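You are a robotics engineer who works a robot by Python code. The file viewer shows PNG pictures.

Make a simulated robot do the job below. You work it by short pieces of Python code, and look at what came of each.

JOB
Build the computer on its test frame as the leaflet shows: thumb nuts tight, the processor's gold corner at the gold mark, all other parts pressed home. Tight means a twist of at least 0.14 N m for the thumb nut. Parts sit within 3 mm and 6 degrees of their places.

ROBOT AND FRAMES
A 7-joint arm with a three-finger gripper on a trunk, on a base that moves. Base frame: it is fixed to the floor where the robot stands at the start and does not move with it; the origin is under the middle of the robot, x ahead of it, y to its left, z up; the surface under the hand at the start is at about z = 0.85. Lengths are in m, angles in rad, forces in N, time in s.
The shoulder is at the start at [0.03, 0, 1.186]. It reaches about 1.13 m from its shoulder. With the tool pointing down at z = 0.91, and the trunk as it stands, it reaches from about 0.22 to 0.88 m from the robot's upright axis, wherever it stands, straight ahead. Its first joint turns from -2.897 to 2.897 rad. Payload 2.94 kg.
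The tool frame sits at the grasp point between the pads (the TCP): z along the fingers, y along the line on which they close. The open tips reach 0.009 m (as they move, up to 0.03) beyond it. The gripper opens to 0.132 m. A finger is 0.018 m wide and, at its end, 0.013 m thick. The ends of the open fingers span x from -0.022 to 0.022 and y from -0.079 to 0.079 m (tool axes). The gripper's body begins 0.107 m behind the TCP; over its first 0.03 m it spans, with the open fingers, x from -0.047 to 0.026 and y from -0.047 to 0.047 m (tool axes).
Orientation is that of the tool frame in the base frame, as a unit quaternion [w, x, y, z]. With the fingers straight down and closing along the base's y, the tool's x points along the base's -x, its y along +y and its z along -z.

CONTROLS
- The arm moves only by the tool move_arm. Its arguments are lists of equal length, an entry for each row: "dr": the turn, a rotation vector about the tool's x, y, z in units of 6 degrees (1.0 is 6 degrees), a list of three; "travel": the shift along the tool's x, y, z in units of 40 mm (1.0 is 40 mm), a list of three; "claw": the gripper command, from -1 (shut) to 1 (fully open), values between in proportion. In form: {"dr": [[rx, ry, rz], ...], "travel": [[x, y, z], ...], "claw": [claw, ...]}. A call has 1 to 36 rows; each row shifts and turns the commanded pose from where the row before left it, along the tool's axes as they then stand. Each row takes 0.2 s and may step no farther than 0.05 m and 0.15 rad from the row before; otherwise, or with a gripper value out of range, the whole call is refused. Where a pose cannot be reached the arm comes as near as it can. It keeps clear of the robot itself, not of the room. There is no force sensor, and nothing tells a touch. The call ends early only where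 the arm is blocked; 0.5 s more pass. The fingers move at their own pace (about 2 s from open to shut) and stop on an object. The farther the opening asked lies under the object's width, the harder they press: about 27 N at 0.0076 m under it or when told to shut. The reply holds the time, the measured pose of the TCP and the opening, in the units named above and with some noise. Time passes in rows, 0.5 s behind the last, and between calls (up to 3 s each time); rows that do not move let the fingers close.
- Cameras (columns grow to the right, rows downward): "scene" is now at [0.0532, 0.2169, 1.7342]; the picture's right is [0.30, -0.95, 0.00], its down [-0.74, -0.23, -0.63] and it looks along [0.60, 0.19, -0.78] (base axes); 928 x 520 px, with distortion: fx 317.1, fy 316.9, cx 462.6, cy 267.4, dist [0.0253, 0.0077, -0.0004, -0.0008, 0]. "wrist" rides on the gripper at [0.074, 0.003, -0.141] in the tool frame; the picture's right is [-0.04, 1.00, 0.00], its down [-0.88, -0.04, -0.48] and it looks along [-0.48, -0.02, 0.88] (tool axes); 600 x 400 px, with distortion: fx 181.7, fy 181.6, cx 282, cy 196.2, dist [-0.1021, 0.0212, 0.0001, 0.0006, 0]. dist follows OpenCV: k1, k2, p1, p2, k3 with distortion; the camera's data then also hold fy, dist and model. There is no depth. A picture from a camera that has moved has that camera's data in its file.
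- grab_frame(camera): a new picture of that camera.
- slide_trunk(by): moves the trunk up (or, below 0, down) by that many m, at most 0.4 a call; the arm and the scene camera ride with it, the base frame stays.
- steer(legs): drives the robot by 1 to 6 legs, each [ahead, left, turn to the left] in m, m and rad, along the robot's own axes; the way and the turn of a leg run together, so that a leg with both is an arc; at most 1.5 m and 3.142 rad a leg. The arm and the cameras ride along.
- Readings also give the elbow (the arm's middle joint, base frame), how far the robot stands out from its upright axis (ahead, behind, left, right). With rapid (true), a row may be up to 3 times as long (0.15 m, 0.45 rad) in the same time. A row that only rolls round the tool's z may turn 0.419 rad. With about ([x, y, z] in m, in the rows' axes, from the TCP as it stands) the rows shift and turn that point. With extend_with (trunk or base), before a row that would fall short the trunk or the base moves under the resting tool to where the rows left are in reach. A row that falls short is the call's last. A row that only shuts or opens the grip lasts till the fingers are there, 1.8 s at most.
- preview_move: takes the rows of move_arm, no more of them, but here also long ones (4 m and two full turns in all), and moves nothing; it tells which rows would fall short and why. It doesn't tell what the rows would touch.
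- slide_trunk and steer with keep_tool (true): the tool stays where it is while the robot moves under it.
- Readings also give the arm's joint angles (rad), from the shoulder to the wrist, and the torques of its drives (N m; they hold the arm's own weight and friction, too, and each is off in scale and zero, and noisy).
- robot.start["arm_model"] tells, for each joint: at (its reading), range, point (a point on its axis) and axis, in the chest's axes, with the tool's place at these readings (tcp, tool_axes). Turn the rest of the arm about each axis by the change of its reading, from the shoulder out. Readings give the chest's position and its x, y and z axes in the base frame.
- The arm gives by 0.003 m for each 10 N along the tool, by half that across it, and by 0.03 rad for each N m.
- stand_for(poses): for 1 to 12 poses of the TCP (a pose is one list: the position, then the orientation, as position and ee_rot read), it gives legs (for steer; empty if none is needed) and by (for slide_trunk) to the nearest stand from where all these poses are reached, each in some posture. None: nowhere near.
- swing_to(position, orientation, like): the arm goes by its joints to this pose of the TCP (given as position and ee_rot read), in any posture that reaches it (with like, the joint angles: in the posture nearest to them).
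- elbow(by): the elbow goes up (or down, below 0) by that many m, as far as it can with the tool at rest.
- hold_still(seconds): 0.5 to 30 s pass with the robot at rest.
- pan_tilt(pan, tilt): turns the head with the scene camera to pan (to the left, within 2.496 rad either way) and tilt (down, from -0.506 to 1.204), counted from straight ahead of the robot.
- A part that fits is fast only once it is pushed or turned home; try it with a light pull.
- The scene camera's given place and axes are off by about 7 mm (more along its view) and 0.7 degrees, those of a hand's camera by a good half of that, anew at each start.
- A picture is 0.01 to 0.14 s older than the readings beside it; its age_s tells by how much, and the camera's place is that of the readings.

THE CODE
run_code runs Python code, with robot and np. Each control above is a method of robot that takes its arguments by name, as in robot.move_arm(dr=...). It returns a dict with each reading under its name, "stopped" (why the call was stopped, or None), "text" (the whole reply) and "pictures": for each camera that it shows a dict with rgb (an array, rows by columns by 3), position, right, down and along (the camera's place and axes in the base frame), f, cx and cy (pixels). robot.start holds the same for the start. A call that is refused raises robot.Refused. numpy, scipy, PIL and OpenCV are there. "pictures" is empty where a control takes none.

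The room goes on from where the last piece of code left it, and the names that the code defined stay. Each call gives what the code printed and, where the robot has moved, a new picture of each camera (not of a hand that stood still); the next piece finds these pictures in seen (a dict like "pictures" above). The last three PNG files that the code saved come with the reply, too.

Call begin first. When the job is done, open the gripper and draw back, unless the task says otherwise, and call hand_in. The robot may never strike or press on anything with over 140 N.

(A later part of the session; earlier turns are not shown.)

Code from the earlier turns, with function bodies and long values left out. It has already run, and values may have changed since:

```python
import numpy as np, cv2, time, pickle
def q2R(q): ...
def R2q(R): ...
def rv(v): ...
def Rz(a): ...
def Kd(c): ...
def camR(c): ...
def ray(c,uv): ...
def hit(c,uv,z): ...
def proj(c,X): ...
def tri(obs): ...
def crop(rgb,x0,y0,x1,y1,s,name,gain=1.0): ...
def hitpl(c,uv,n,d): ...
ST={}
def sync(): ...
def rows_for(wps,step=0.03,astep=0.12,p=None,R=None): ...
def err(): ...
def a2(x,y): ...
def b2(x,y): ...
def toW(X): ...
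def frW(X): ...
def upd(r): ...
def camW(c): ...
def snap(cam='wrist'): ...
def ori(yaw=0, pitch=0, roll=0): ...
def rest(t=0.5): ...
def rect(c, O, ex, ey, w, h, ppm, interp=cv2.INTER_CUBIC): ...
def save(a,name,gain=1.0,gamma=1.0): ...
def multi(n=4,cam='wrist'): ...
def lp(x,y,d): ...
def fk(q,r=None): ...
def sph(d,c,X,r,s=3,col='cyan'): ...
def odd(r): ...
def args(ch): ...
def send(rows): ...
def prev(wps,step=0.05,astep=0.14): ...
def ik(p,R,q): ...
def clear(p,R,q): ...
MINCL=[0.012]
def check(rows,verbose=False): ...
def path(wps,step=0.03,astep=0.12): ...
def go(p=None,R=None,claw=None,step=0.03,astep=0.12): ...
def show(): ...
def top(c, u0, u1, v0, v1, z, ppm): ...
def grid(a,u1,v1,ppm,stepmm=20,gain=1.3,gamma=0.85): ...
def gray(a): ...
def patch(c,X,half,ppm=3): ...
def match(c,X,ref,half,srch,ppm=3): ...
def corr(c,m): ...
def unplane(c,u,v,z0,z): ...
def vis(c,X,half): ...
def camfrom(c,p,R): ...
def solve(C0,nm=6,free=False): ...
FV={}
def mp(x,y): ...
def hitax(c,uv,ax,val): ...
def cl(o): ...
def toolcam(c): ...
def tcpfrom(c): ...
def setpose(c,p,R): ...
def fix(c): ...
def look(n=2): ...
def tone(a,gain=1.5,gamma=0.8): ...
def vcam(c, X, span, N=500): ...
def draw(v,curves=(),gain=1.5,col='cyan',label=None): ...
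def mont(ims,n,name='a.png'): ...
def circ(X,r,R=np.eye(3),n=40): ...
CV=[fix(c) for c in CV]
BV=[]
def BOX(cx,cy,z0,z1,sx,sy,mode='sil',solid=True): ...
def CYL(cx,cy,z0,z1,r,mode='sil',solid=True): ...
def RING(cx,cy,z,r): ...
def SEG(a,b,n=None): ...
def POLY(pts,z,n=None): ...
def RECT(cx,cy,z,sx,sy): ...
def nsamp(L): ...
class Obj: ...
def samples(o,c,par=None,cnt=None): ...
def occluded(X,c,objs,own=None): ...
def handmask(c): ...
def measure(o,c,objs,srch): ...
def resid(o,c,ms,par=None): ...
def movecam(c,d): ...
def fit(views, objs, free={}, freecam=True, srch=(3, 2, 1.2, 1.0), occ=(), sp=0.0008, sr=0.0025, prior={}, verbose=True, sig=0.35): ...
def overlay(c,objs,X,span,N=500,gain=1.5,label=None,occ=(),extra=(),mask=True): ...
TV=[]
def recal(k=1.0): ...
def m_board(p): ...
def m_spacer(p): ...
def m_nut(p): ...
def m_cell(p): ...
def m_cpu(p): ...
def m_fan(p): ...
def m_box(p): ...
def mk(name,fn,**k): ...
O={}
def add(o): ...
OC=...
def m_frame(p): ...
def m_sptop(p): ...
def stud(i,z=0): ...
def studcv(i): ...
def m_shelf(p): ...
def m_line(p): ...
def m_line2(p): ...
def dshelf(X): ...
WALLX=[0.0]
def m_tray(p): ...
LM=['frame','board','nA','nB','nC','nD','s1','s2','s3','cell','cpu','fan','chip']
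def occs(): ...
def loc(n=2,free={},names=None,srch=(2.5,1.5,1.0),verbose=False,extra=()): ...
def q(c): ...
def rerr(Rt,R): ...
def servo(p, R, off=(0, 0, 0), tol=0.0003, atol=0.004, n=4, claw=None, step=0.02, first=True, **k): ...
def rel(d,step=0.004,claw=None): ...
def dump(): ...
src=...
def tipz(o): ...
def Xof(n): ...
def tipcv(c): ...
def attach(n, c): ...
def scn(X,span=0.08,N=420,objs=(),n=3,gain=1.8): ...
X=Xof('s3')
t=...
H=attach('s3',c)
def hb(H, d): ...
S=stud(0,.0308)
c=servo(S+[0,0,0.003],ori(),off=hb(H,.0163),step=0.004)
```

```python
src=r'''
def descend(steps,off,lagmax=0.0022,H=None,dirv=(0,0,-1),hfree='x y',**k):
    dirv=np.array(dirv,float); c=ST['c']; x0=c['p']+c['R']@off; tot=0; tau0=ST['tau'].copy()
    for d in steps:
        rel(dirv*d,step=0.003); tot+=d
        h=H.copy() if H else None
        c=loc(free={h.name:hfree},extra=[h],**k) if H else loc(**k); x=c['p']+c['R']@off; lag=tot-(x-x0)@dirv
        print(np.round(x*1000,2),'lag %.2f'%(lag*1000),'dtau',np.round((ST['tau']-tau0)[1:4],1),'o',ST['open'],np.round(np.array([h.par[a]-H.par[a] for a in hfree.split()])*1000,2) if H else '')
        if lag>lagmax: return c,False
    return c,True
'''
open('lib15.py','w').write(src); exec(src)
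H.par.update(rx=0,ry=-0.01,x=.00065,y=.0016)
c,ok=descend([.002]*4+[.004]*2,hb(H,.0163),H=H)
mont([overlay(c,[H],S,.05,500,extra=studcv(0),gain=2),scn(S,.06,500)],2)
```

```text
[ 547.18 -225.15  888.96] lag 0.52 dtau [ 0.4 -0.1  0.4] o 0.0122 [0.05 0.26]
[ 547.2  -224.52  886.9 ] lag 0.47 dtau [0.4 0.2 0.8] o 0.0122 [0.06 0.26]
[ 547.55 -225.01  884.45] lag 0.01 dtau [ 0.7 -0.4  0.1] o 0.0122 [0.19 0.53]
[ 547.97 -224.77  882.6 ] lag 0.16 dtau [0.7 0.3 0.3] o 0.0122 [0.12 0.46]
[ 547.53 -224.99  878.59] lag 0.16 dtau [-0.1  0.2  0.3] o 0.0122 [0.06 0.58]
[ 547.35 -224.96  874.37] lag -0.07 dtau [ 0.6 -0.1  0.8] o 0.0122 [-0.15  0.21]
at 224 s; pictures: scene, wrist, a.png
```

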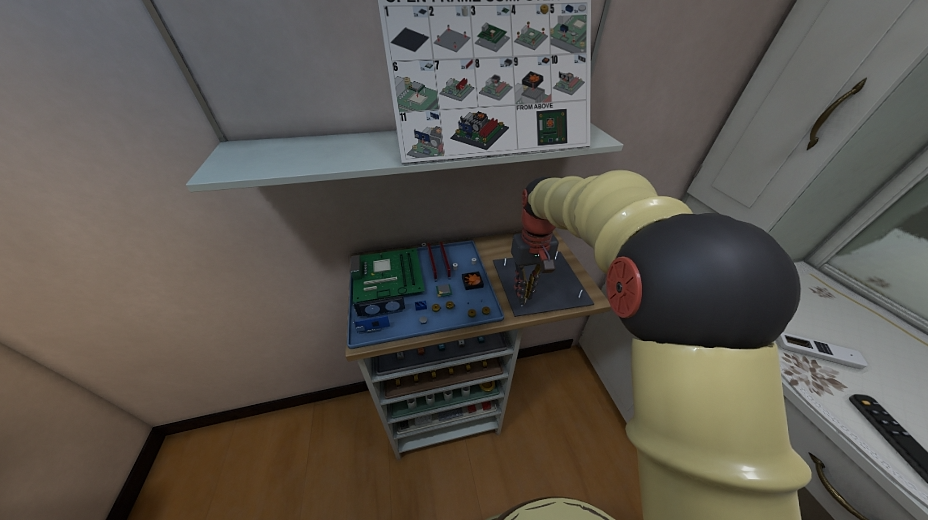

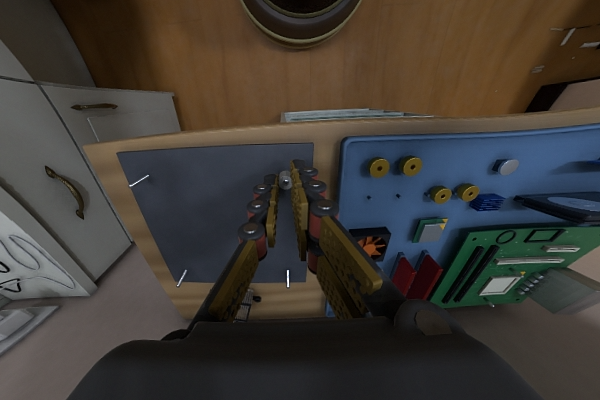

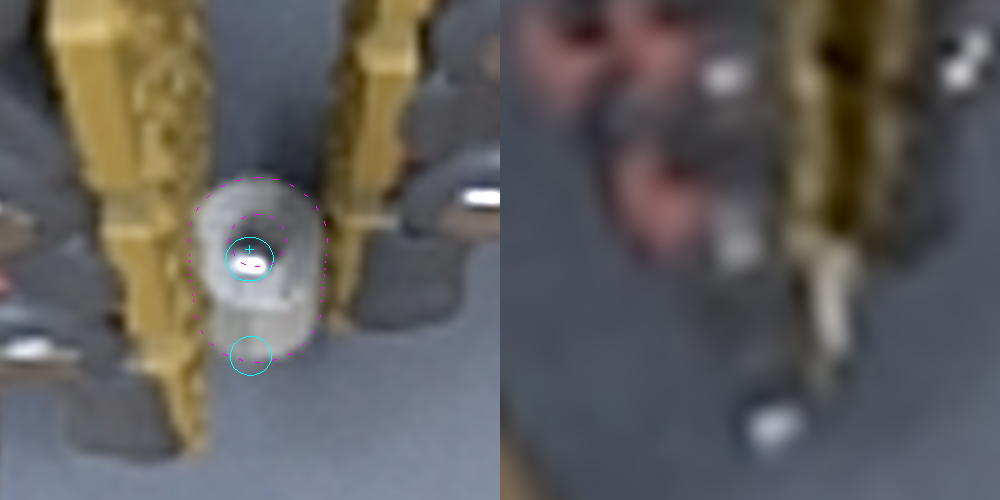

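```python
c,ok=descend([.008,.006,.002,.0015,.0015,.0015,.0015],hb(H,.0163),H=H,lagmax=0.003)
mont([overlay(c,[H],S-[0,0,.015],.05,500,extra=studcv(0),gain=2),scn(S,.06,500)],2)
```

```text
[ 547.3  -224.89  867.27] lag 0.90 dtau [0.4 0.7 0.3] o 0.0122 [-0.2   0.37]
[ 547.26 -224.97  860.26] lag -0.11 dtau [-1.2  0.8 -0.3] o 0.0122 [-0.34  0.57]
[ 547.27 -224.89  858.84] lag 0.47 dtau [ 0.6 -0.1 -0.3] o 0.0122 [-0.36  0.58]
[ 547.28 -224.86  857.26] lag 0.39 dtau [ 0.4  0.1 -0.3] o 0.0122 [-0.4   0.62]
[ 547.28 -224.81  856.85] lag 1.49 dtau [1.3 1.3 0.6] o 0.0122 [-0.47  0.68]
[ 547.31 -224.85  856.84] lag 2.97 dtau [2.9 2.5 1.5] o 0.0122 [-0.44  0.69]
[ 547.32 -224.86  856.8 ] lag 4.43 dtau [5.1 3.4 2. ] o 0.0122 [-0.43  0.64]
at 227 s; pictures: scene, wrist, a.png
```

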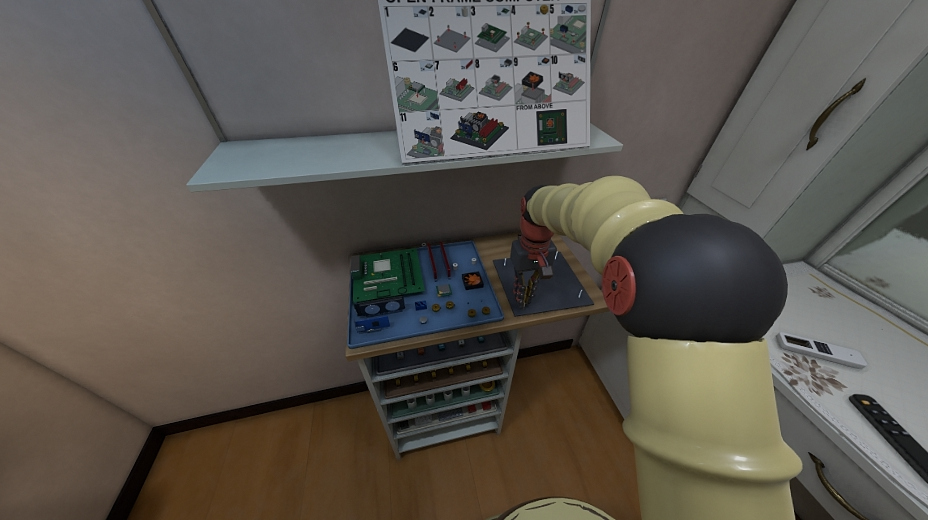

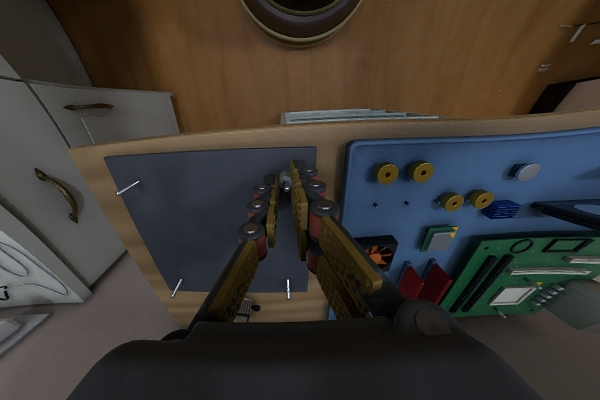

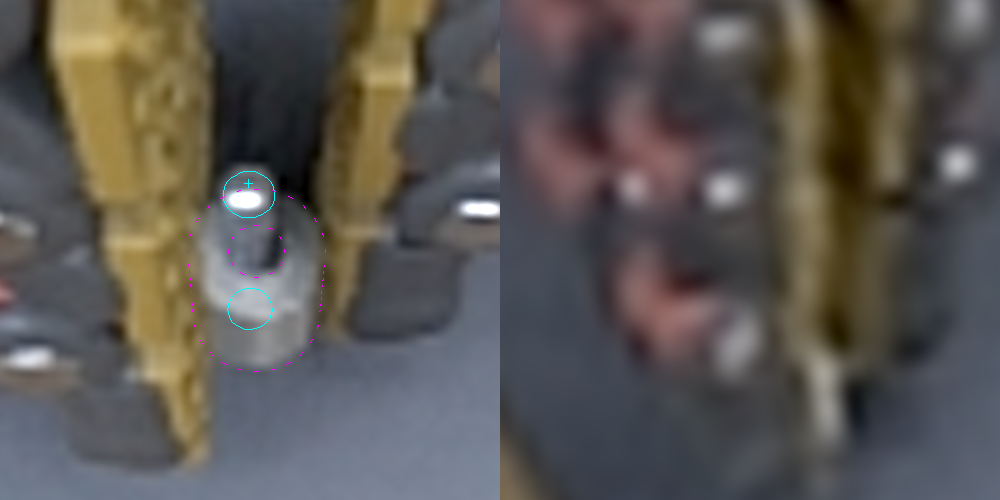

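```python
rel([0,0,0.004]); go(claw=cl(0.024)); rel([0,0,0.03],step=0.006); rel([0,0,0.03],step=0.02)
O['s3'].par.update(zip('xyz',stud(0,.0163))); O['s3'].fn=m_spacer
tc=toolcam(FV[1])
for xy in [(872,505),(850,557),(820,628)]: print('thumb',(hitax(tc,mp(*xy),0,0.010)-[0,-.0148,.030])*1000)
for xy in [(1082,447),(1113,491),(1143,551)]: print('finger',(hitax(tc,mp(*xy),0,0.023)-[0,.0148,.030])*1000)
for xy in [(884,470),(885,487)]: print('tipback',(hitax(tc,mp(*xy),0,0.009)-[0,-.0148,.030])*1000)
go([0.58,-0.1,0.96],ori(0,10),claw=1); c=loc(3); print(q(c))
def m_stick(p): return [BOX(0,0,-p['h'],0,p['sx'],p['sy'],'nobot')]
R1,R2=OC[0],OC[1]
for o in(R1,R2): o.fn=m_stick; o.par.update(h=.028,rz=np.radians(1.25))
VV=[TV[1],TV[2],TV[3],TV[4],BV[1],BV[2],BV[3],BV[4]]+CV[1:16]
fit(VV,[R1,R2],{'ram1':'x y z sx sy','ram2':'x y z sx sy'},freecam=False,srch=(4,3,2,1.2),occ=list(O.values()))
mont([overlay(v,[R1,R2],[.75,-.03,.87],.17,450,gain=2) for v in (BV[2],BV[4],CV[5])],3)
```

```text
thumb [ 10.     -11.334  -32.7106]
thumb [ 10.     -12.2296 -59.0213]
thumb [ 10.     -13.139  -83.8302]
finger [ 23.      13.7486 -30.7328]
finger [ 23.      15.0922 -57.9919]
finger [ 23.      14.3383 -82.6521]
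tipback [  9.     -11.867   -5.7922]
tipback [  9.      -9.8211 -18.9233]
frame:33/0.05 board:227/0.16 nA:55/0.20 nB:56/0.20 nC:56/0.18 nD:56/0.20 s1:50/0.15 s2:49/0.15 cell:39/0.12 cpu:69/0.30 fan:154/0.15 chip:50/0.15
ram1 x=754.27(0.10) y=-9.72(0.02) z=890.66(0.06) sx=132.10(0.21) sy=6.34(0.05) n 1743 med 0.18
ram2 x=755.13(0.10) y=-49.77(0.03) z=890.63(0.06) sx=132.24(0.19) sy=6.29(0.05) n 1630 med 0.18
at 233 s; pictures: scene, wrist, a.png
```

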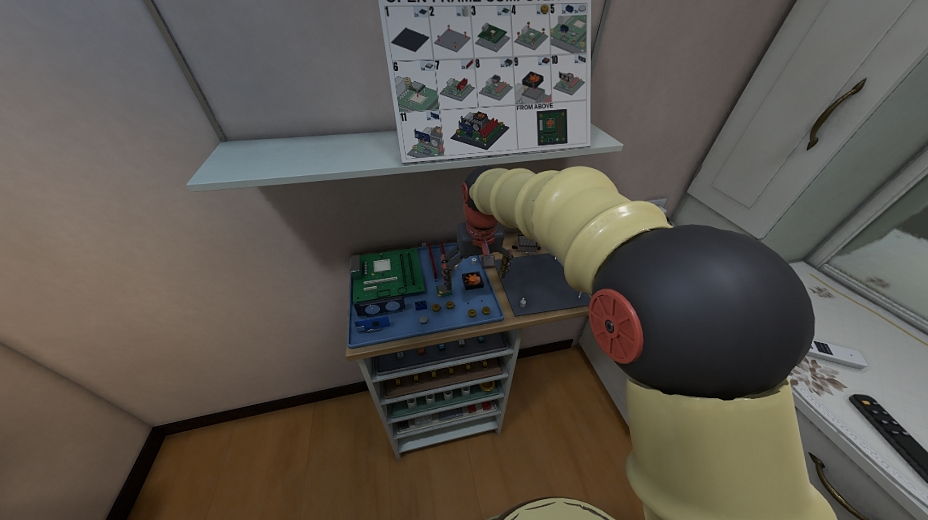

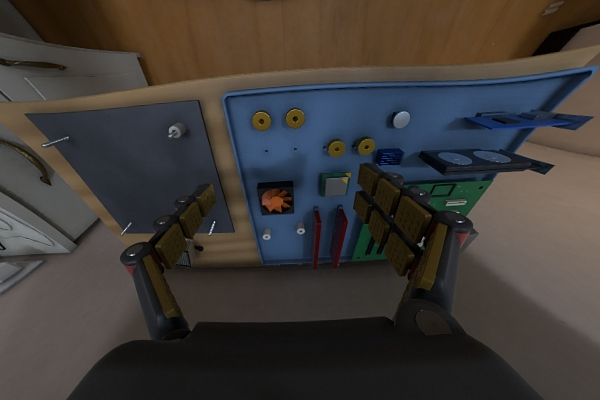

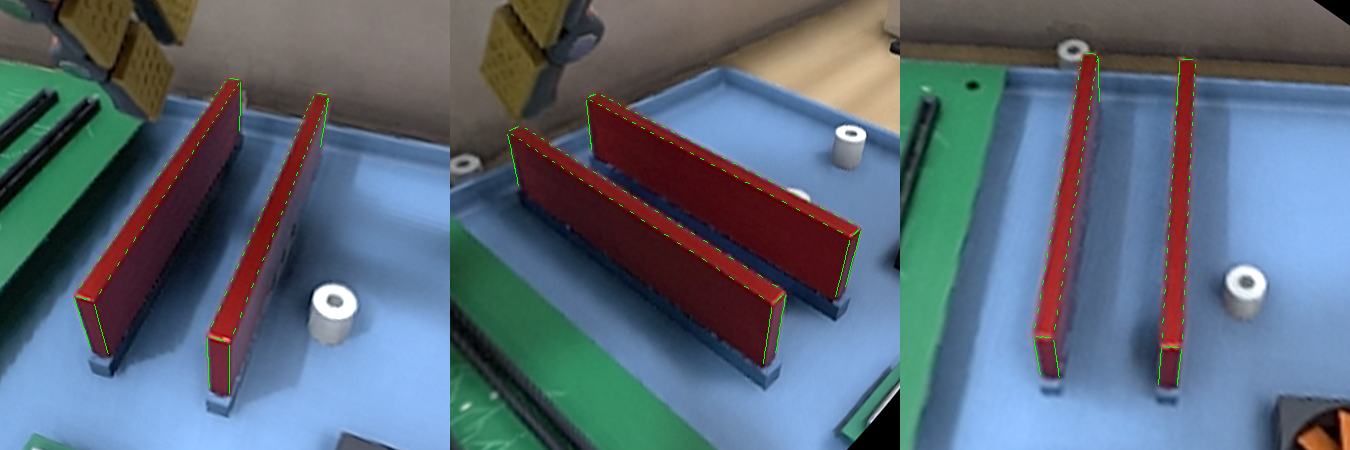

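```python
src=r'''
def gpts(o):
    tz=tipz(o); P=[]
    for sg,xa,xb in((-1,-.009,.009),(1,.004,.022),(1,-.022,-.004)):
        prof=[(y,0) for y in np.linspace(0,.013,6)]+[(0,-z) for z in np.arange(.002,.08,.003)]+[(.013,-z) for z in np.arange(.002,.08,.003)]
        for zc,r in((.031,.0075),(.058,.0075),(.083,.009)): prof+=[(.013+r*np.cos(a),-zc+r*np.sin(a)) for a in np.linspace(-1.5,1.5,7)]
        pr=[(o/2+y,tz+z) for y,z in prof]
        for s in np.linspace(0,1,8): pr+=[((o/2+.013)*(1-s)+.033*s+d,(tz-.083)*(1-s)-.107*s) for d in(-.01,.009)]
        P+=[(x,sg*y,z) for x in np.linspace(xa,xb,7) for y,z in pr]
    P+=[(x,y,z) for x in np.linspace(-.047,.026,8) for y in np.linspace(-.047,.047,8) for z in(-.107,-.137,-.17)]
    P+=[(x,y,z) for x in(.058,.08,.10) for y in(-.022,0,.022) for z in(-.122,-.15,-.18)]
    return np.array(P)
def sdf(o,X):
    t,R=o.pose(); Y=(X-t)@R; d=np.full(len(X),9.)
    for g in o.fn(o.par):
        if g[0]=='box': Q=np.abs(Y-[g[1],g[2],(g[3]+g[4])/2])-[g[5]/2,g[6]/2,(g[4]-g[3])/2]
        elif g[0]=='cyl': Q=np.c_[np.hypot(Y[:,0]-g[1],Y[:,1]-g[2])-g[5],np.abs(Y[:,2]-(g[3]+g[4])/2)-(g[4]-g[3])/2]
        else: continue
        d=np.minimum(d,np.linalg.norm(np.maximum(Q,0),axis=1)+np.minimum(Q.max(1),0))
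    return d
def m_trayfull(p):
    a,b=.329,.3865
    return [BOX(0,0,-.014,0,a,b,'none',False)][:0]+[BOX(s*(a/2-.002),0,-.014,0,.004,b,'none') for s in(-1,1)]+[BOX(0,s*(b/2-.002),-.014,0,a,.004,'none') for s in(-1,1)]
ENV=[mk('rims',m_trayfull,x=674.5,y=33.6,z=864,rz=1.26),mk('floor',m_box,x=674.5,y=33.6,z=852.8,rz=1.26,h=20,sx=329,sy=386.5),mk('table',m_box,x=684,y=-115,z=850,rz=1.2,h=30,sx=372,sy=700),mk('wall',m_box,x=917,y=0,z=1500,rz=1.15,h=1000,sx=100,sy=2000)]
def gaps(p,R,o,lim=0.008,skip=(),pts=None):
    X=p+(gpts(o) if pts is None else pts)@R.T; out={}
    for ob in ENV+OC+list(O.values()):
        if ob.name in skip or ob.name=='rim': continue
        d=sdf(ob,X).min()
        if d<lim: out[ob.name]=round(float(d*1000),1)
    return out
def plan(p,R,o,**k):
    q_=ik(p,R,ST['q']); print('gaps',gaps(p,R,o,**k),'shelf %.3f'%clear(p,R,q_),'q',np.round(q_,2))
'''
open('lib16.py','w').write(src); exec(src)
WALLX[0]=0.05
O['ram1'],O['ram2']=OC[0],OC[1]; OC=OC[2:]
LM=['frame','board','nA','nB','nC','nD','s1','s2','cell','cpu','fan','chip','ram1','ram2']
add(mk('hs',m_box,x=786,y=-323,z=886,rz=-13,h=36,sx=56,sy=56))
X=Xof('s2'); R=ori(-90,0,17)
for dz in(.0065,.007,.008):
    G=X-[0,0,dz]; p=G-R@[0,0,tipz(.022)]; plan(p,R,.022); plan(p,R,.013)
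X=Xof('s1')
for dz,dv in((.007,0),(.007,-.002)):
    G=X+[0,dv,-dz]; p=G-R@[0,0,tipz(.022)]; plan(p,R,.022)
```

```text
gaps {'rims': 1.9, 'floor': 2.8, 'table': 5.6, 's2': 3.4} shelf 0.012 q [0.   0.28 0.61 1.11 0.   0.84 1.56]
gaps {'rims': 1.3, 'floor': 4.9, 'table': 7.7, 's2': -0.4} shelf 0.012 q [0.   0.28 0.61 1.11 0.   0.84 1.56]
gaps {'rims': 1.4, 'floor': 2.3, 'table': 5.1, 's2': 3.2} shelf 0.013 q [0.   0.28 0.61 1.11 0.   0.84 1.56]
gaps {'rims': 0.8, 'floor': 4.4, 'table': 7.2, 's2': -0.4} shelf 0.013 q [0.   0.28 0.61 1.11 0.   0.84 1.56]
gaps {'rims': 0.4, 'floor': 1.3, 'table': 4.1, 's2': 3.1} shelf 0.014 q [0.   0.28 0.61 1.11 0.   0.84 1.56]
gaps {'rims': -0.2, 'floor': 3.4, 'table': 6.2, 's2': -0.5} shelf 0.014 q [0.   0.28 0.61 1.11 0.   0.84 1.56]
gaps {'floor': 2.3, 'table': 5.1, 's1': 3.2, 'ram2': 0.9} shelf 0.016 q [-0.09  0.25  0.63  1.14 -0.03  0.83  1.67]
gaps {'floor': 2.3, 'table': 5.1, 's1': 2.6, 'ram2': 2.9} shelf 0.016 q [-0.09  0.25  0.63  1.14 -0.03  0.83  1.67]
at 233 s; pictures: none, as the robot has not moved
```

```python
src=r'''
SKIP=set()
def pathgaps(rows):
    out={}; o=ST['open']
    for a in rows:
        oo=(a[2]+1)*0.066
        if oo<o-0.002 and HOLD[0]: oo=o
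        for k,v in gaps(a[3]-ST.get('bp',0),a[4],oo,lim=0.003,skip=SKIP).items(): out[k]=min(out.get(k,99),v)
    return out
HOLD=[False]
def path(wps,step=0.03,astep=0.12):
    rows=rows_for(wps,step,astep); check(rows)
    if len(rows)>1 and step>0.0045:
        g=pathgaps(rows_for(wps,min(step,0.008),0.06))
        if g and min(g.values())<0.0: raise RuntimeError(f'finger collision on path {g}')
    return send(rows)
def tipgo(G,R,o=None,**k):
    # fingertip centre to G
    oo=ST['open'] if o is None else o
    return go(np.array(G)-R@[0,0,tipz(oo)]+ST.get('bp',0),rv(ST.get('ba',np.zeros(3)))@R,None if o is None else cl(o),**k)
def tip(c): return c['p']+c['R']@[0,0,tipz(c['open'])]
def offgo(G,R,off,**k): return go(np.array(G)-R@np.array(off)+ST.get('bp',0),rv(ST.get('ba',np.zeros(3)))@R,**k)
'''
open('lib17.py','w').write(src); exec(src)
MINCL[0]=0.008
R=ori(-90,0,20); X=Xof('s2')
tipgo([0.62,-0.13,0.92],R,.022); tipgo([0.69,-0.136,0.893],R); show()
r=upd(robot.elbow(by=-0.1)); show()
G=X+[0,.001,-.0068]
c=servo(G-R[:,2]*.012+[0,0,.004],R,off=[0,0,tipz(.022)],tol=.0006,n=2,free={'s2':'x y'},verbose=True); show(); print(q(c))
mont([overlay(c,[O['s2']],X,.07,500,extra=tipcv(c),gain=2),scn(X,.1,500)],2)
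```

```text
p [ 0.6799 -0.1378  0.922 ] err mm [ 0.1 -1.9  0.3] rot [-0.005  0.004 -0.002] open 0.0225 q [0.01 0.07 0.63 1.32 0.02 0.77 1.54] clr 0.039
p [ 0.6795 -0.138   0.922 ] err mm [-0.3 -2.1  0.3] rot [-0.001 -0.001 -0.002] open 0.0225 q [0.01 0.06 0.62 1.3  0.02 0.8  1.54] clr 0.041
s2 x=742.02(0.17) y=-136.93(0.20) n 51 med 0.14
  servo [ 0.04 -0.32  1.48] [-7.6 -6.8 -3.4] sd [0.07 0.05 0.13]
s2 x=741.91(0.17) y=-136.94(0.20) n 51 med 0.15
  servo [ 0.56 -0.52 -1.68] [-6.8 -2.2 -3.6] sd [0.07 0.06 0.13]
s2 x=741.94(0.18) y=-136.89(0.20) n 49 med 0.14
  servo [-0.36 -0.3   0.65] [-7.6 -3.8 -3.5] sd [0.07 0.05 0.13]
p [ 0.7283 -0.1368  0.9055] err mm [-0.   0.  -0.6] rot [-0.002  0.    -0.003] open 0.0225 q [0.01 0.21 0.59 1.18 0.01 0.8  1.55] clr 0.011
frame:35/0.16 nB:33/0.58 nC:56/0.35 nD:25/0.27 s1:52/0.22 s2:49/0.14 cpu:136/0.38 fan:162/0.19 ram1:86/0.21 ram2:93/0.34
at 241 s; pictures: scene, wrist, a.png
```

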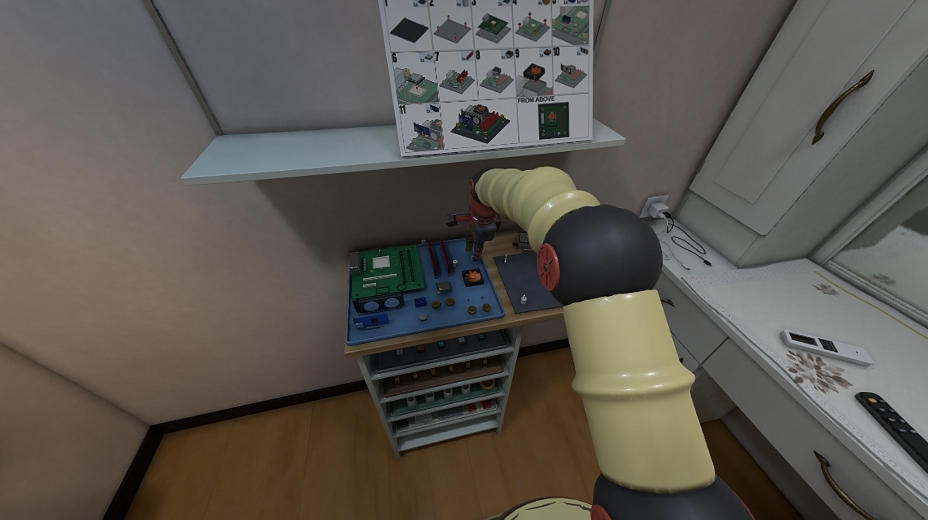

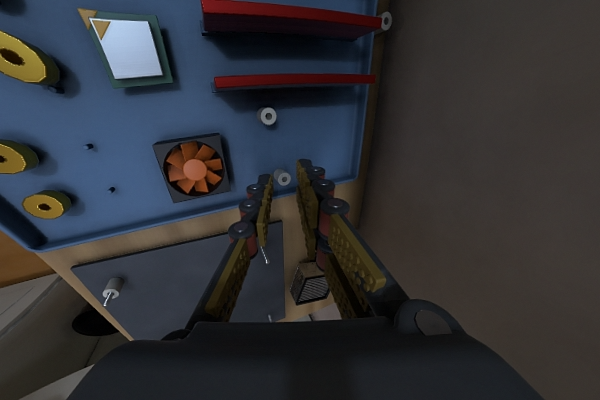

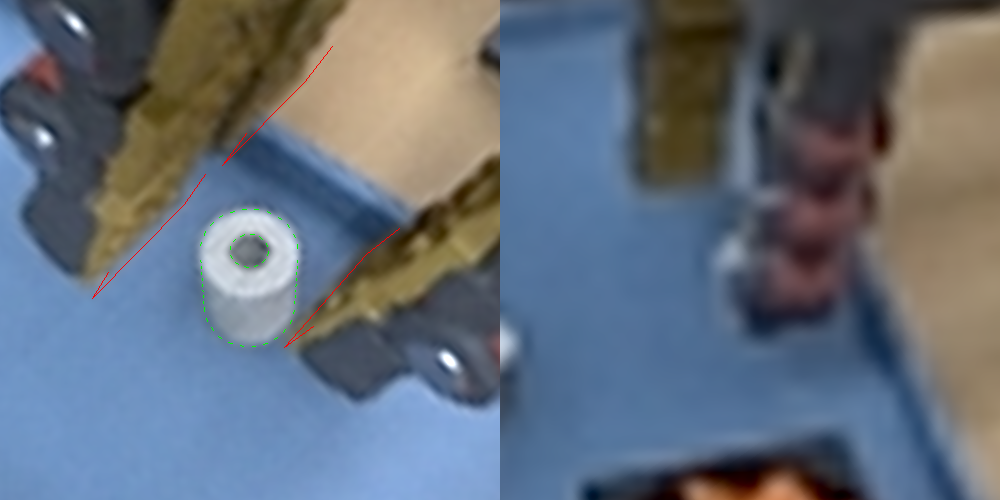

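```python
X=Xof('s2'); G=X+[0,.0008,-.0066]
c=servo(G,R,off=[0,0,tipz(.022)],tol=.0008,n=2,step=0.004); print(gaps(c['p'],c['R'],.022))
go(claw=cl(0.016)); go(claw=cl(0.006)); rest(0.5); show()
c=loc(3,names=[n for n in LM if n!='s2'])
H=O['s2'].copy('s2_h'); H.hand=True; H.R0=np.diag([-1.,1,-1]); H.par.update(x=.0002,y=.0022,z=tipz(.012)-.006)
mont([overlay(c,[H],X,.05,500,extra=tipcv(c),gain=2),scn(X,.06,500)],2)
```

```text
servo [ 0.26  0.62 -0.02] [-3.   3.7 -3.8] sd [0.06 0.04 0.11]
{'rims': 2.3, 'floor': 1.4, 'table': 4.2, 's2': 3.0}
p [ 0.7321 -0.1365  0.8952] err mm [0.2 0.4 3.5] rot [-0.    -0.    -0.008] open 0.0063 q [0.   0.22 0.6  1.18 0.   0.78 1.56] clr 0.019
at 244 s; pictures: scene, wrist, a.png
```

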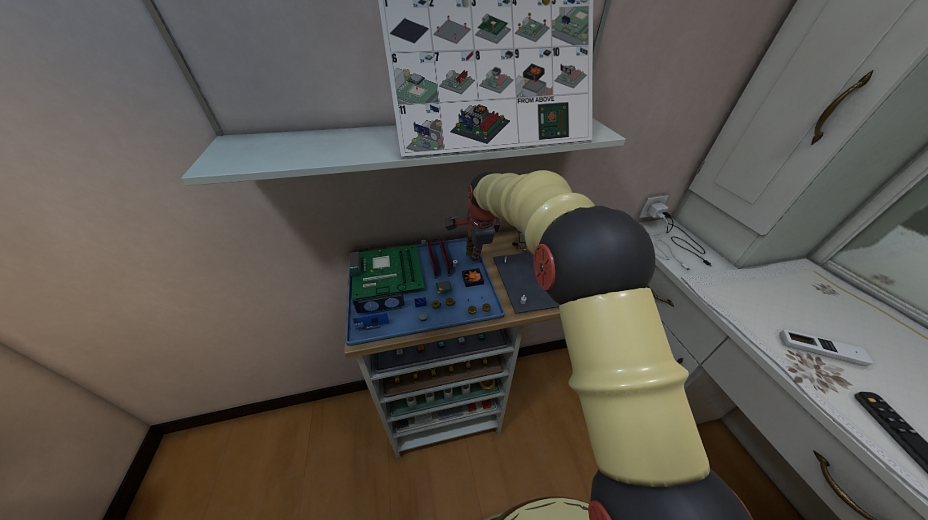

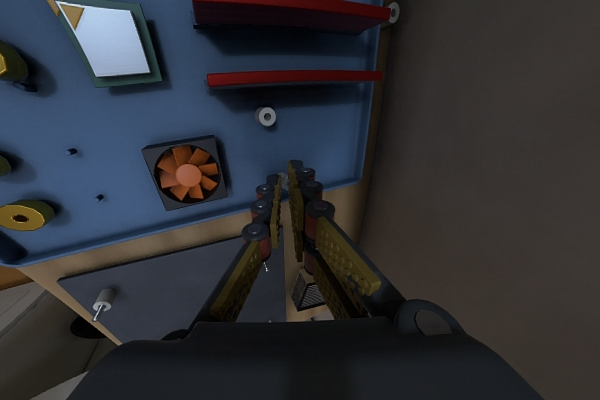

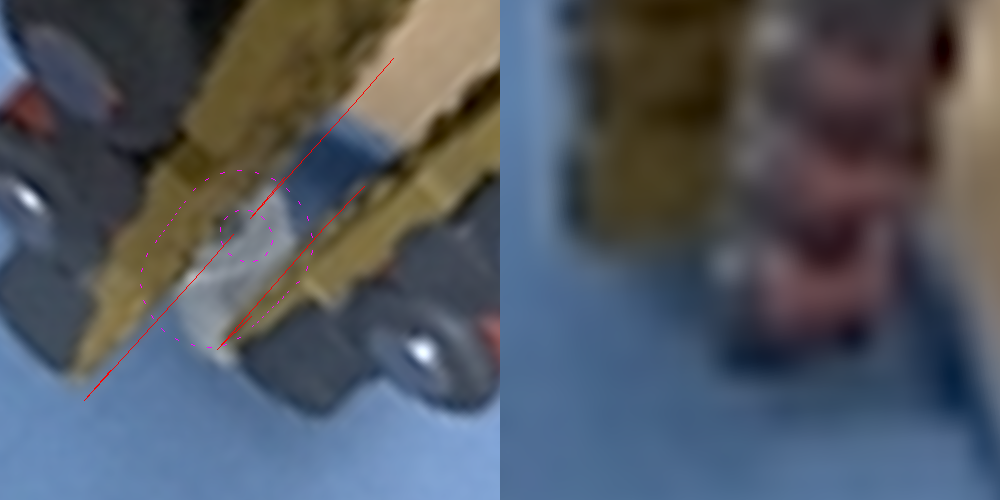

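```python
print(tip(c),ST['tau'])
cc=c
rel([0,0,0.003]); go(claw=cl(0.024)); rest(.5)
c=loc(3,names=[n for n in LM if n!='s2']); print(tip(c)); show()
mont([overlay(c,[O['s2']],X,.05,500,extra=tipcv(c),gain=2),overlay(cc,[O['s2']],X,.05,500,gain=2)],2)
```

```text
[ 0.7415 -0.1364  0.8671] [  0.   -26.5  -21.27 -12.86   0.26  -0.82  -0.07]
[ 0.7421 -0.1364  0.8658]
p [ 0.7321 -0.1365  0.8957] err mm [0.2 0.4 1. ] rot [-0.002  0.002 -0.005] open 0.0235 q [0.   0.22 0.6  1.18 0.   0.78 1.56] clr 0.018
at 246 s; pictures: scene, wrist, a.png
```

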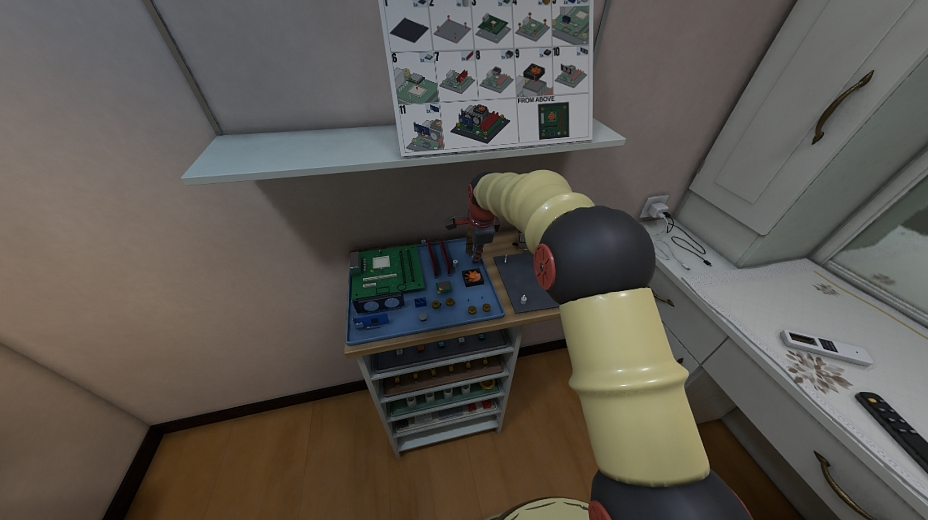

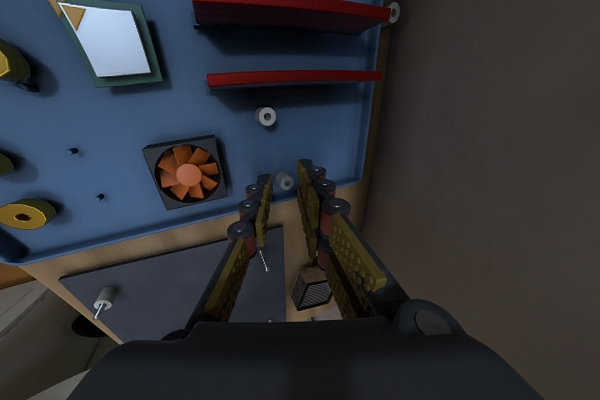

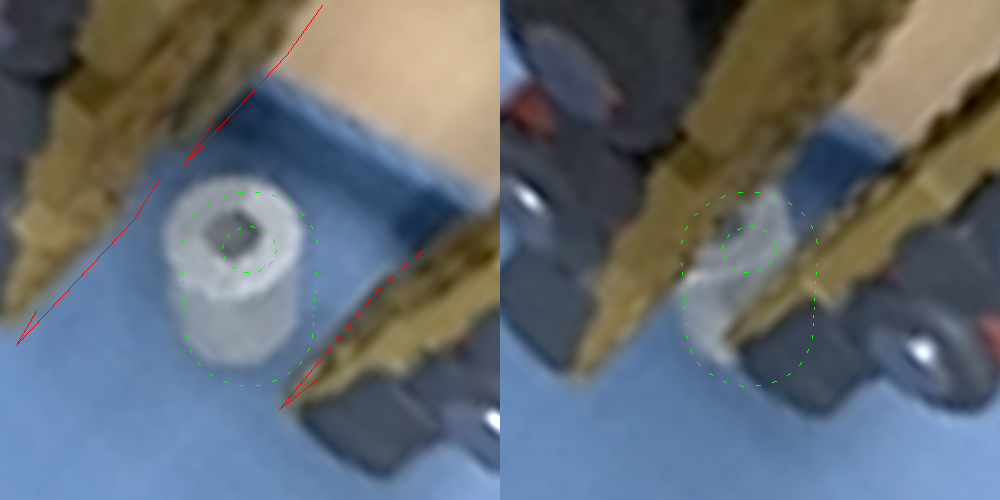

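```python
c=loc(2,free={'s2':'x y'},verbose=True,srch=(3,2,1))
t=tip(c); tipgo(t-R[:,2]*.010+[0,0,.003],R,step=.004); tipgo([0.69,-0.137,0.895],R,step=.012); tipgo([0.60,-0.137,0.92],ori(-60,0,10))
def tiltgrasp(X,R,eng,x=.0067,y=.0005,o=.014):
    # tool position so that the part's axis crosses tool x at mid engagement; X top centre
    A=X-[0,0,eng]                       # axis point level with the tip edge
    s=-(R[2,0])                          # sin(pitch)
    return A-R@np.array([x+0.5*eng*s,y,tipz(o)])
R=ori(60,22); X=Xof('s2')
for eng in(.008,.009):
    p=tiltgrasp(X,R,eng); plan(p,R,.021); plan(p+[0,0,.014],R,.021)
tipgo([0.62,-0.137,0.91],ori(60,24),.021); show()
```

```text
s2 x=744.43(0.17) y=-137.43(0.20) n 51 med 0.14
gaps {'rims': 2.4, 'floor': 2.6, 'table': 5.4, 's2': 3.2} shelf 0.012 q [ 0.13  0.42  0.54  0.98  0.4   1.08 -1.36]
gaps {'s2': 5.4} shelf -0.001 q [ 0.13  0.42  0.52  0.97  0.4   1.11 -1.35]
gaps {'rims': 2.4, 'floor': 1.6, 'table': 4.4, 's2': 3.2} shelf 0.012 q [ 0.13  0.43  0.54  0.98  0.4   1.08 -1.36]
gaps {'s2': 4.8} shelf 0.000 q [ 0.13  0.42  0.52  0.97  0.4   1.1  -1.35]
p [ 0.6165 -0.1485  0.9387] err mm [ 2.1 -0.8  0.4] rot [-0.005  0.001 -0.003] open 0.0206 q [ 0.19 -0.    0.69  1.31  0.45  1.04 -1.45] clr 0.065
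at 254 s; pictures: scene, wrist
```

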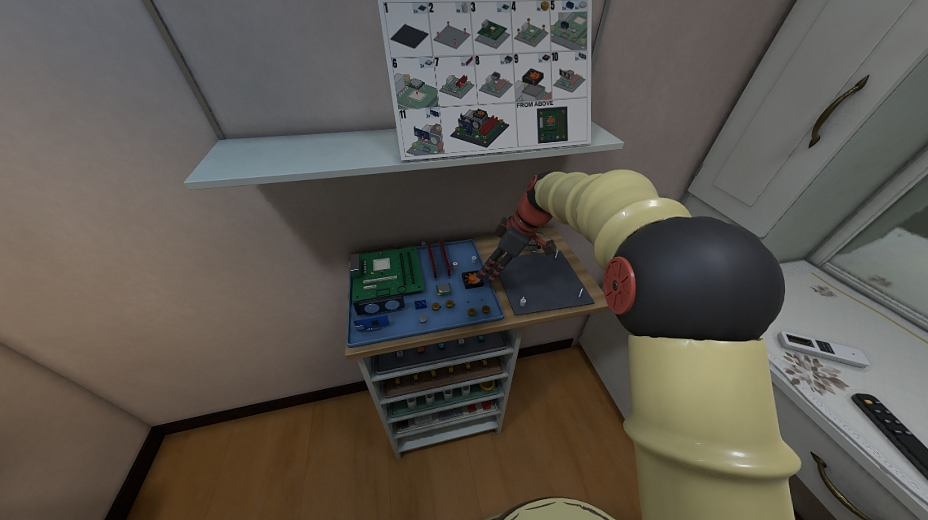

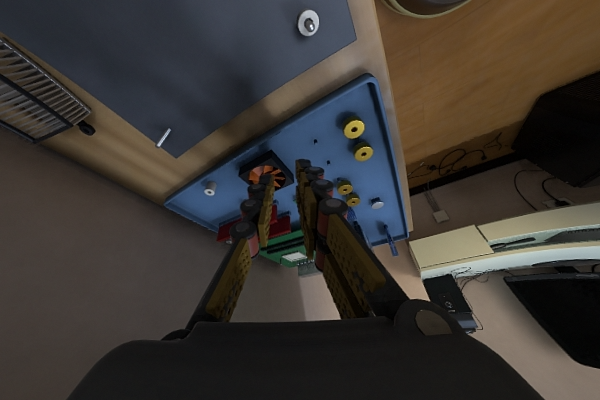

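```python
print(ST['r']['trunk travel left (down, up)'])
r=upd(robot.slide_trunk(by=ST['r']['trunk travel left (down, up)'][0],keep_tool=True)); print(odd(r),ST['r']['trunk travel left (down, up)']); show()
r=upd(robot.elbow(by=-0.15)); print(odd(r)); show(); print(fk(ST['q'])[1][4])
rest(); recal(0.5); ST['bp']=np.zeros(3); ST['ba']=np.zeros(3)
for o_,up in(((60,23),0),((58,28),.014),((58,28),.02)):
    R=ori(*o_); p=tiltgrasp(X,R,.009); plan(p+[0,0,up],R,.021)
```

```text
[-0.017, 0.523]
[] [0.0, 0.54]
p [ 0.6159 -0.149   0.9396] err mm [ 1.4 -1.4  1.3] rot [-0.003  0.002 -0.005] open 0.0206 q [ 0.19 -0.01  0.68  1.3   0.44  1.07 -1.44] clr 0.066
[]
p [ 0.615  -0.1483  0.9389] err mm [ 0.6 -0.6  0.6] rot [-0.003  0.002 -0.005] open 0.0206 q [ 0.19 -0.34  1.63  0.34  0.39  1.38 -1.28] clr 0.067
[ 0.9794 -0.195  -0.0521]
gaps {'rims': 2.4, 'floor': 1.4, 'table': 4.2, 's2': 3.2} shelf 0.021 q [ 0.14  0.26  1.27  0.1   0.38  1.38 -1.24]
gaps {'s2': 4.5} shelf 0.017 q [ 0.17  0.2   1.32  0.11  0.46  1.34 -1.25]
gaps {} shelf 0.011 q [ 0.17  0.2   1.31  0.11  0.46  1.35 -1.25]
at 257 s; pictures: scene, wrist
```

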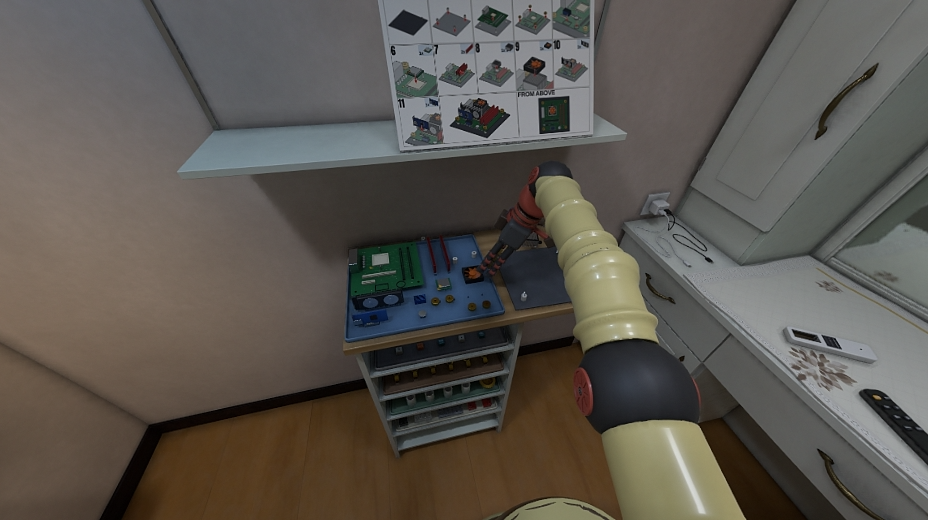

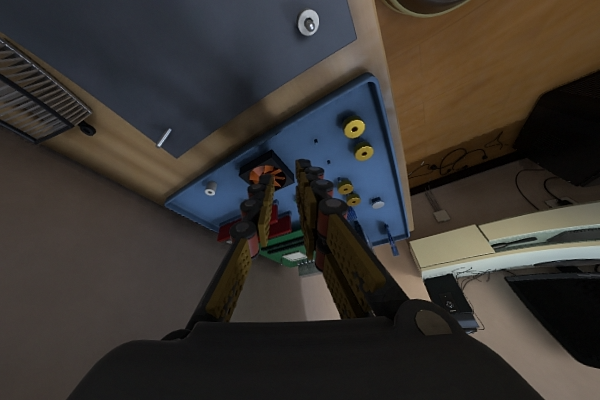

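```python
R2=ori(58,28); p2=tiltgrasp(X,R2,.009)+[0,0,.016]
go(p2+[-.05,0,.004],R2,step=.015); show()
c=servo(p2,R2,tol=.001,n=1,free={'s2':'x y'},verbose=True,step=.012); show(); X=Xof('s2')
R=ori(60,23); p=tiltgrasp(X,R,.009)
c=servo(p+[0,0,.004],R,tol=.0006,n=2,step=.005); show(); print(gaps(c['p'],c['R'],.021))
c=servo(p,R,tol=.0006,n=2,step=.004); show(); print(gaps(c['p'],c['R'],.021),attach('s2',c))
mont([overlay(c,[O['s2']],X,.05,500,extra=tipcv(c),gain=2),scn(X,.06,500)],2)
```

```text
p [ 0.6924 -0.1427  0.9109] err mm [0.7 0.1 0.7] rot [0.003 0.002 0.001] open 0.0206 q [ 0.18 -0.05  1.49  0.27  0.48  1.27 -1.31] clr 0.027
s2 x=745.04(0.19) y=-137.65(0.22) n 52 med 0.07
  servo [-0.88  0.36 -0.33] [-1.9 -1.2 -1.1] sd [0.08 0.11 0.15]
s2 x=744.96(0.19) y=-137.77(0.22) n 51 med 0.15
  servo [-1.41  0.   -0.29] [-2.   1.  -0.3] sd [0.08 0.1  0.15]
p [ 0.7428 -0.1424  0.9075] err mm [1.8 0.1 1.5] rot [ 0.001 -0.003 -0.   ] open 0.0206 q [ 0.17  0.17  1.32  0.2   0.48  1.28 -1.29] clr 0.014
  servo [-0.36 -0.19  0.06] [3.2 4.9 4.5] sd [0.07 0.1  0.13]
p [ 0.7437 -0.1406  0.8945] err mm [2.2 0.4 0.5] rot [-0.002 -0.009 -0.005] open 0.0206 q [ 0.14  0.21  1.28  0.2   0.38  1.31 -1.26] clr 0.017
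{'rims': 3.3, 'floor': 5.2, 's2': 2.8}
  servo [ 0.15  0.04 -0.27] [ 1.  -4.  -4.3] sd [0.07 0.1  0.12]
p [ 0.742  -0.1405  0.8914] err mm [0.8 0.7 1.4] rot [-0.003 -0.003 -0.001] open 0.0206 q [ 0.14  0.23  1.27  0.2   0.38  1.31 -1.27] clr 0.020
{'rims': 2.1, 'floor': 1.8, 'table': 4.6, 's2': 3.4} s2_h x=4.88 y=0.31 z=21.42 rx=0.00d ry=0.00d rz=0.00d h=16.77 r=6.83 rh=2.66
at 262 s; pictures: scene, wrist, a.png
```

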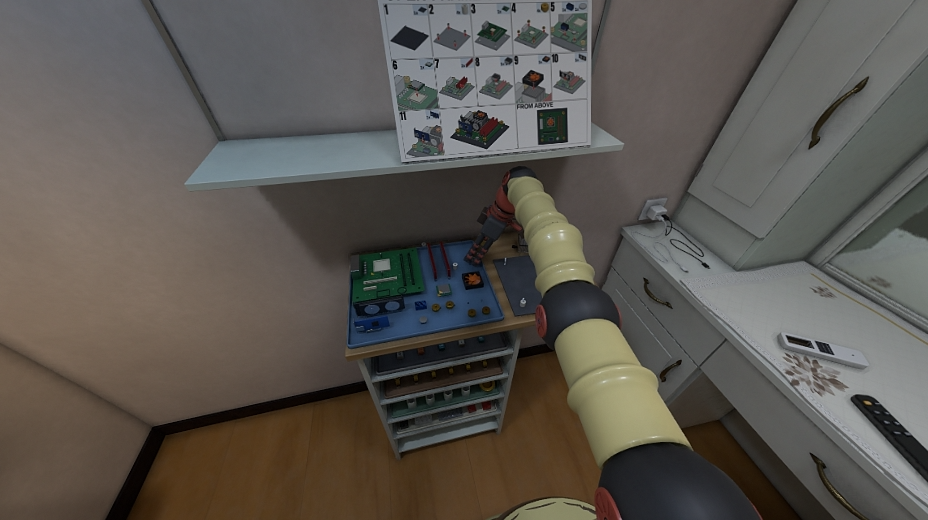

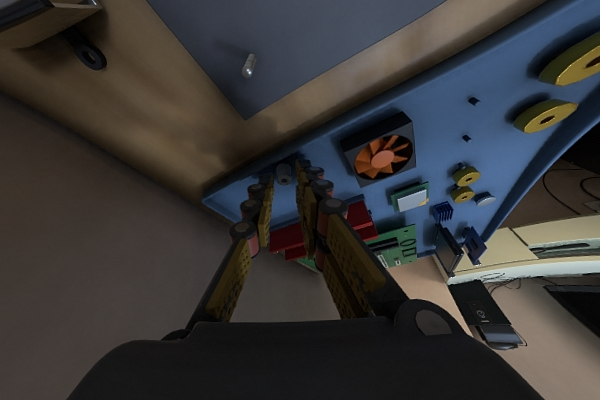

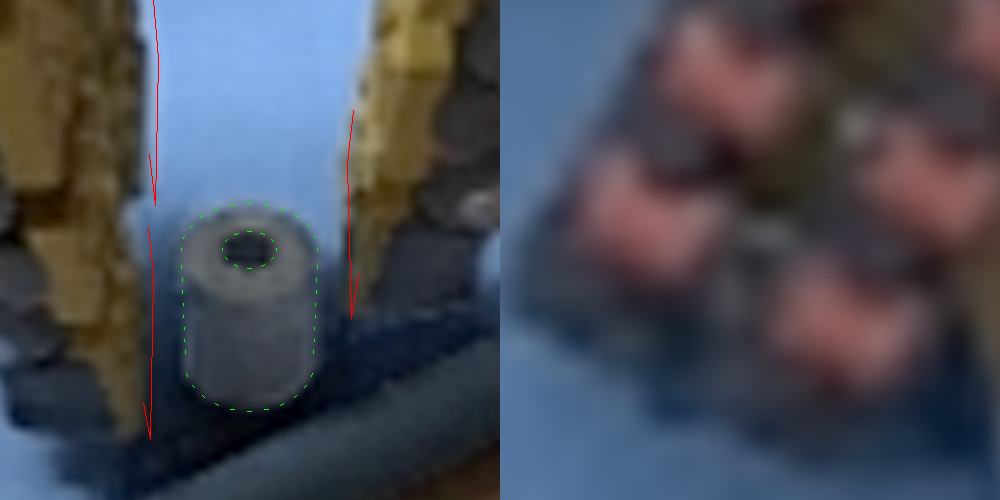

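```python
go(claw=cl(0.008)); rest(0.5); show()
LM.remove('s2'); c=loc(3); H=attach('s2',c); print(H); h=H.copy(); fit([c],[h],{h.name:'x y'},freecam=False,srch=(2,1.2,1))
i1=overlay(c,[H],H.wpose(c)[0],.04,450,gain=2.5)
O['s2'].par['z']=0; HOLD[0]=True
off=hb(H,0); t0=c['p']+c['R']@off
offgo(t0+[0,0,.003],R,off,step=.003)
offgo(t0+[-.004,.003,.018],ori(58,28),off,step=.006); show()
offgo([.68,-.15,.895],ori(40,26),off,step=.012)
offgo([.64,-.27,.91],ori(0,23),off,step=.015); show()
c=loc(4); h=H.copy(); fit([c],[h],{h.name:'x y rx ry'},freecam=False,srch=(2,1.2,1))
mont([i1,overlay(c,[H],H.wpose(c)[0],.04,450,gain=2),scn(H.wpose(c)[0],.06,450)],3)
```

```text
p [ 0.7424 -0.1415  0.8922] err mm [ 1.3 -0.4  2.2] rot [-0.006 -0.     0.   ] open 0.0141 q [ 0.14  0.23  1.26  0.2   0.38  1.32 -1.27] clr 0.018
s2_h x=5.14 y=0.09 z=21.68 rx=0.00d ry=0.00d rz=0.00d h=16.77 r=6.83 rh=2.66
s2_h x=4.56(0.17) y=0.88(0.19) n 32 med 0.18
p [ 0.7368 -0.1398  0.9088] err mm [ 1.  -0.4  0.8] rot [ 0.003 -0.006  0.   ] open 0.0141 q [ 0.17  0.14  1.33  0.22  0.48  1.28 -1.29] clr 0.013
p [ 0.6344 -0.2715  0.9325] err mm [ 0.4 -1.5  1.3] rot [ 0.001 -0.002 -0.004] open 0.0141 q [ 0.26 -0.43  1.59  0.58  0.13  1.01 -0.31] clr 0.095
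s2_h x=5.10(0.28) y=1.00(0.30) rx=1.70(1.76)d ry=-5.54(2.07)d n 33 med 0.18
at 269 s; pictures: scene, wrist, a.png
```

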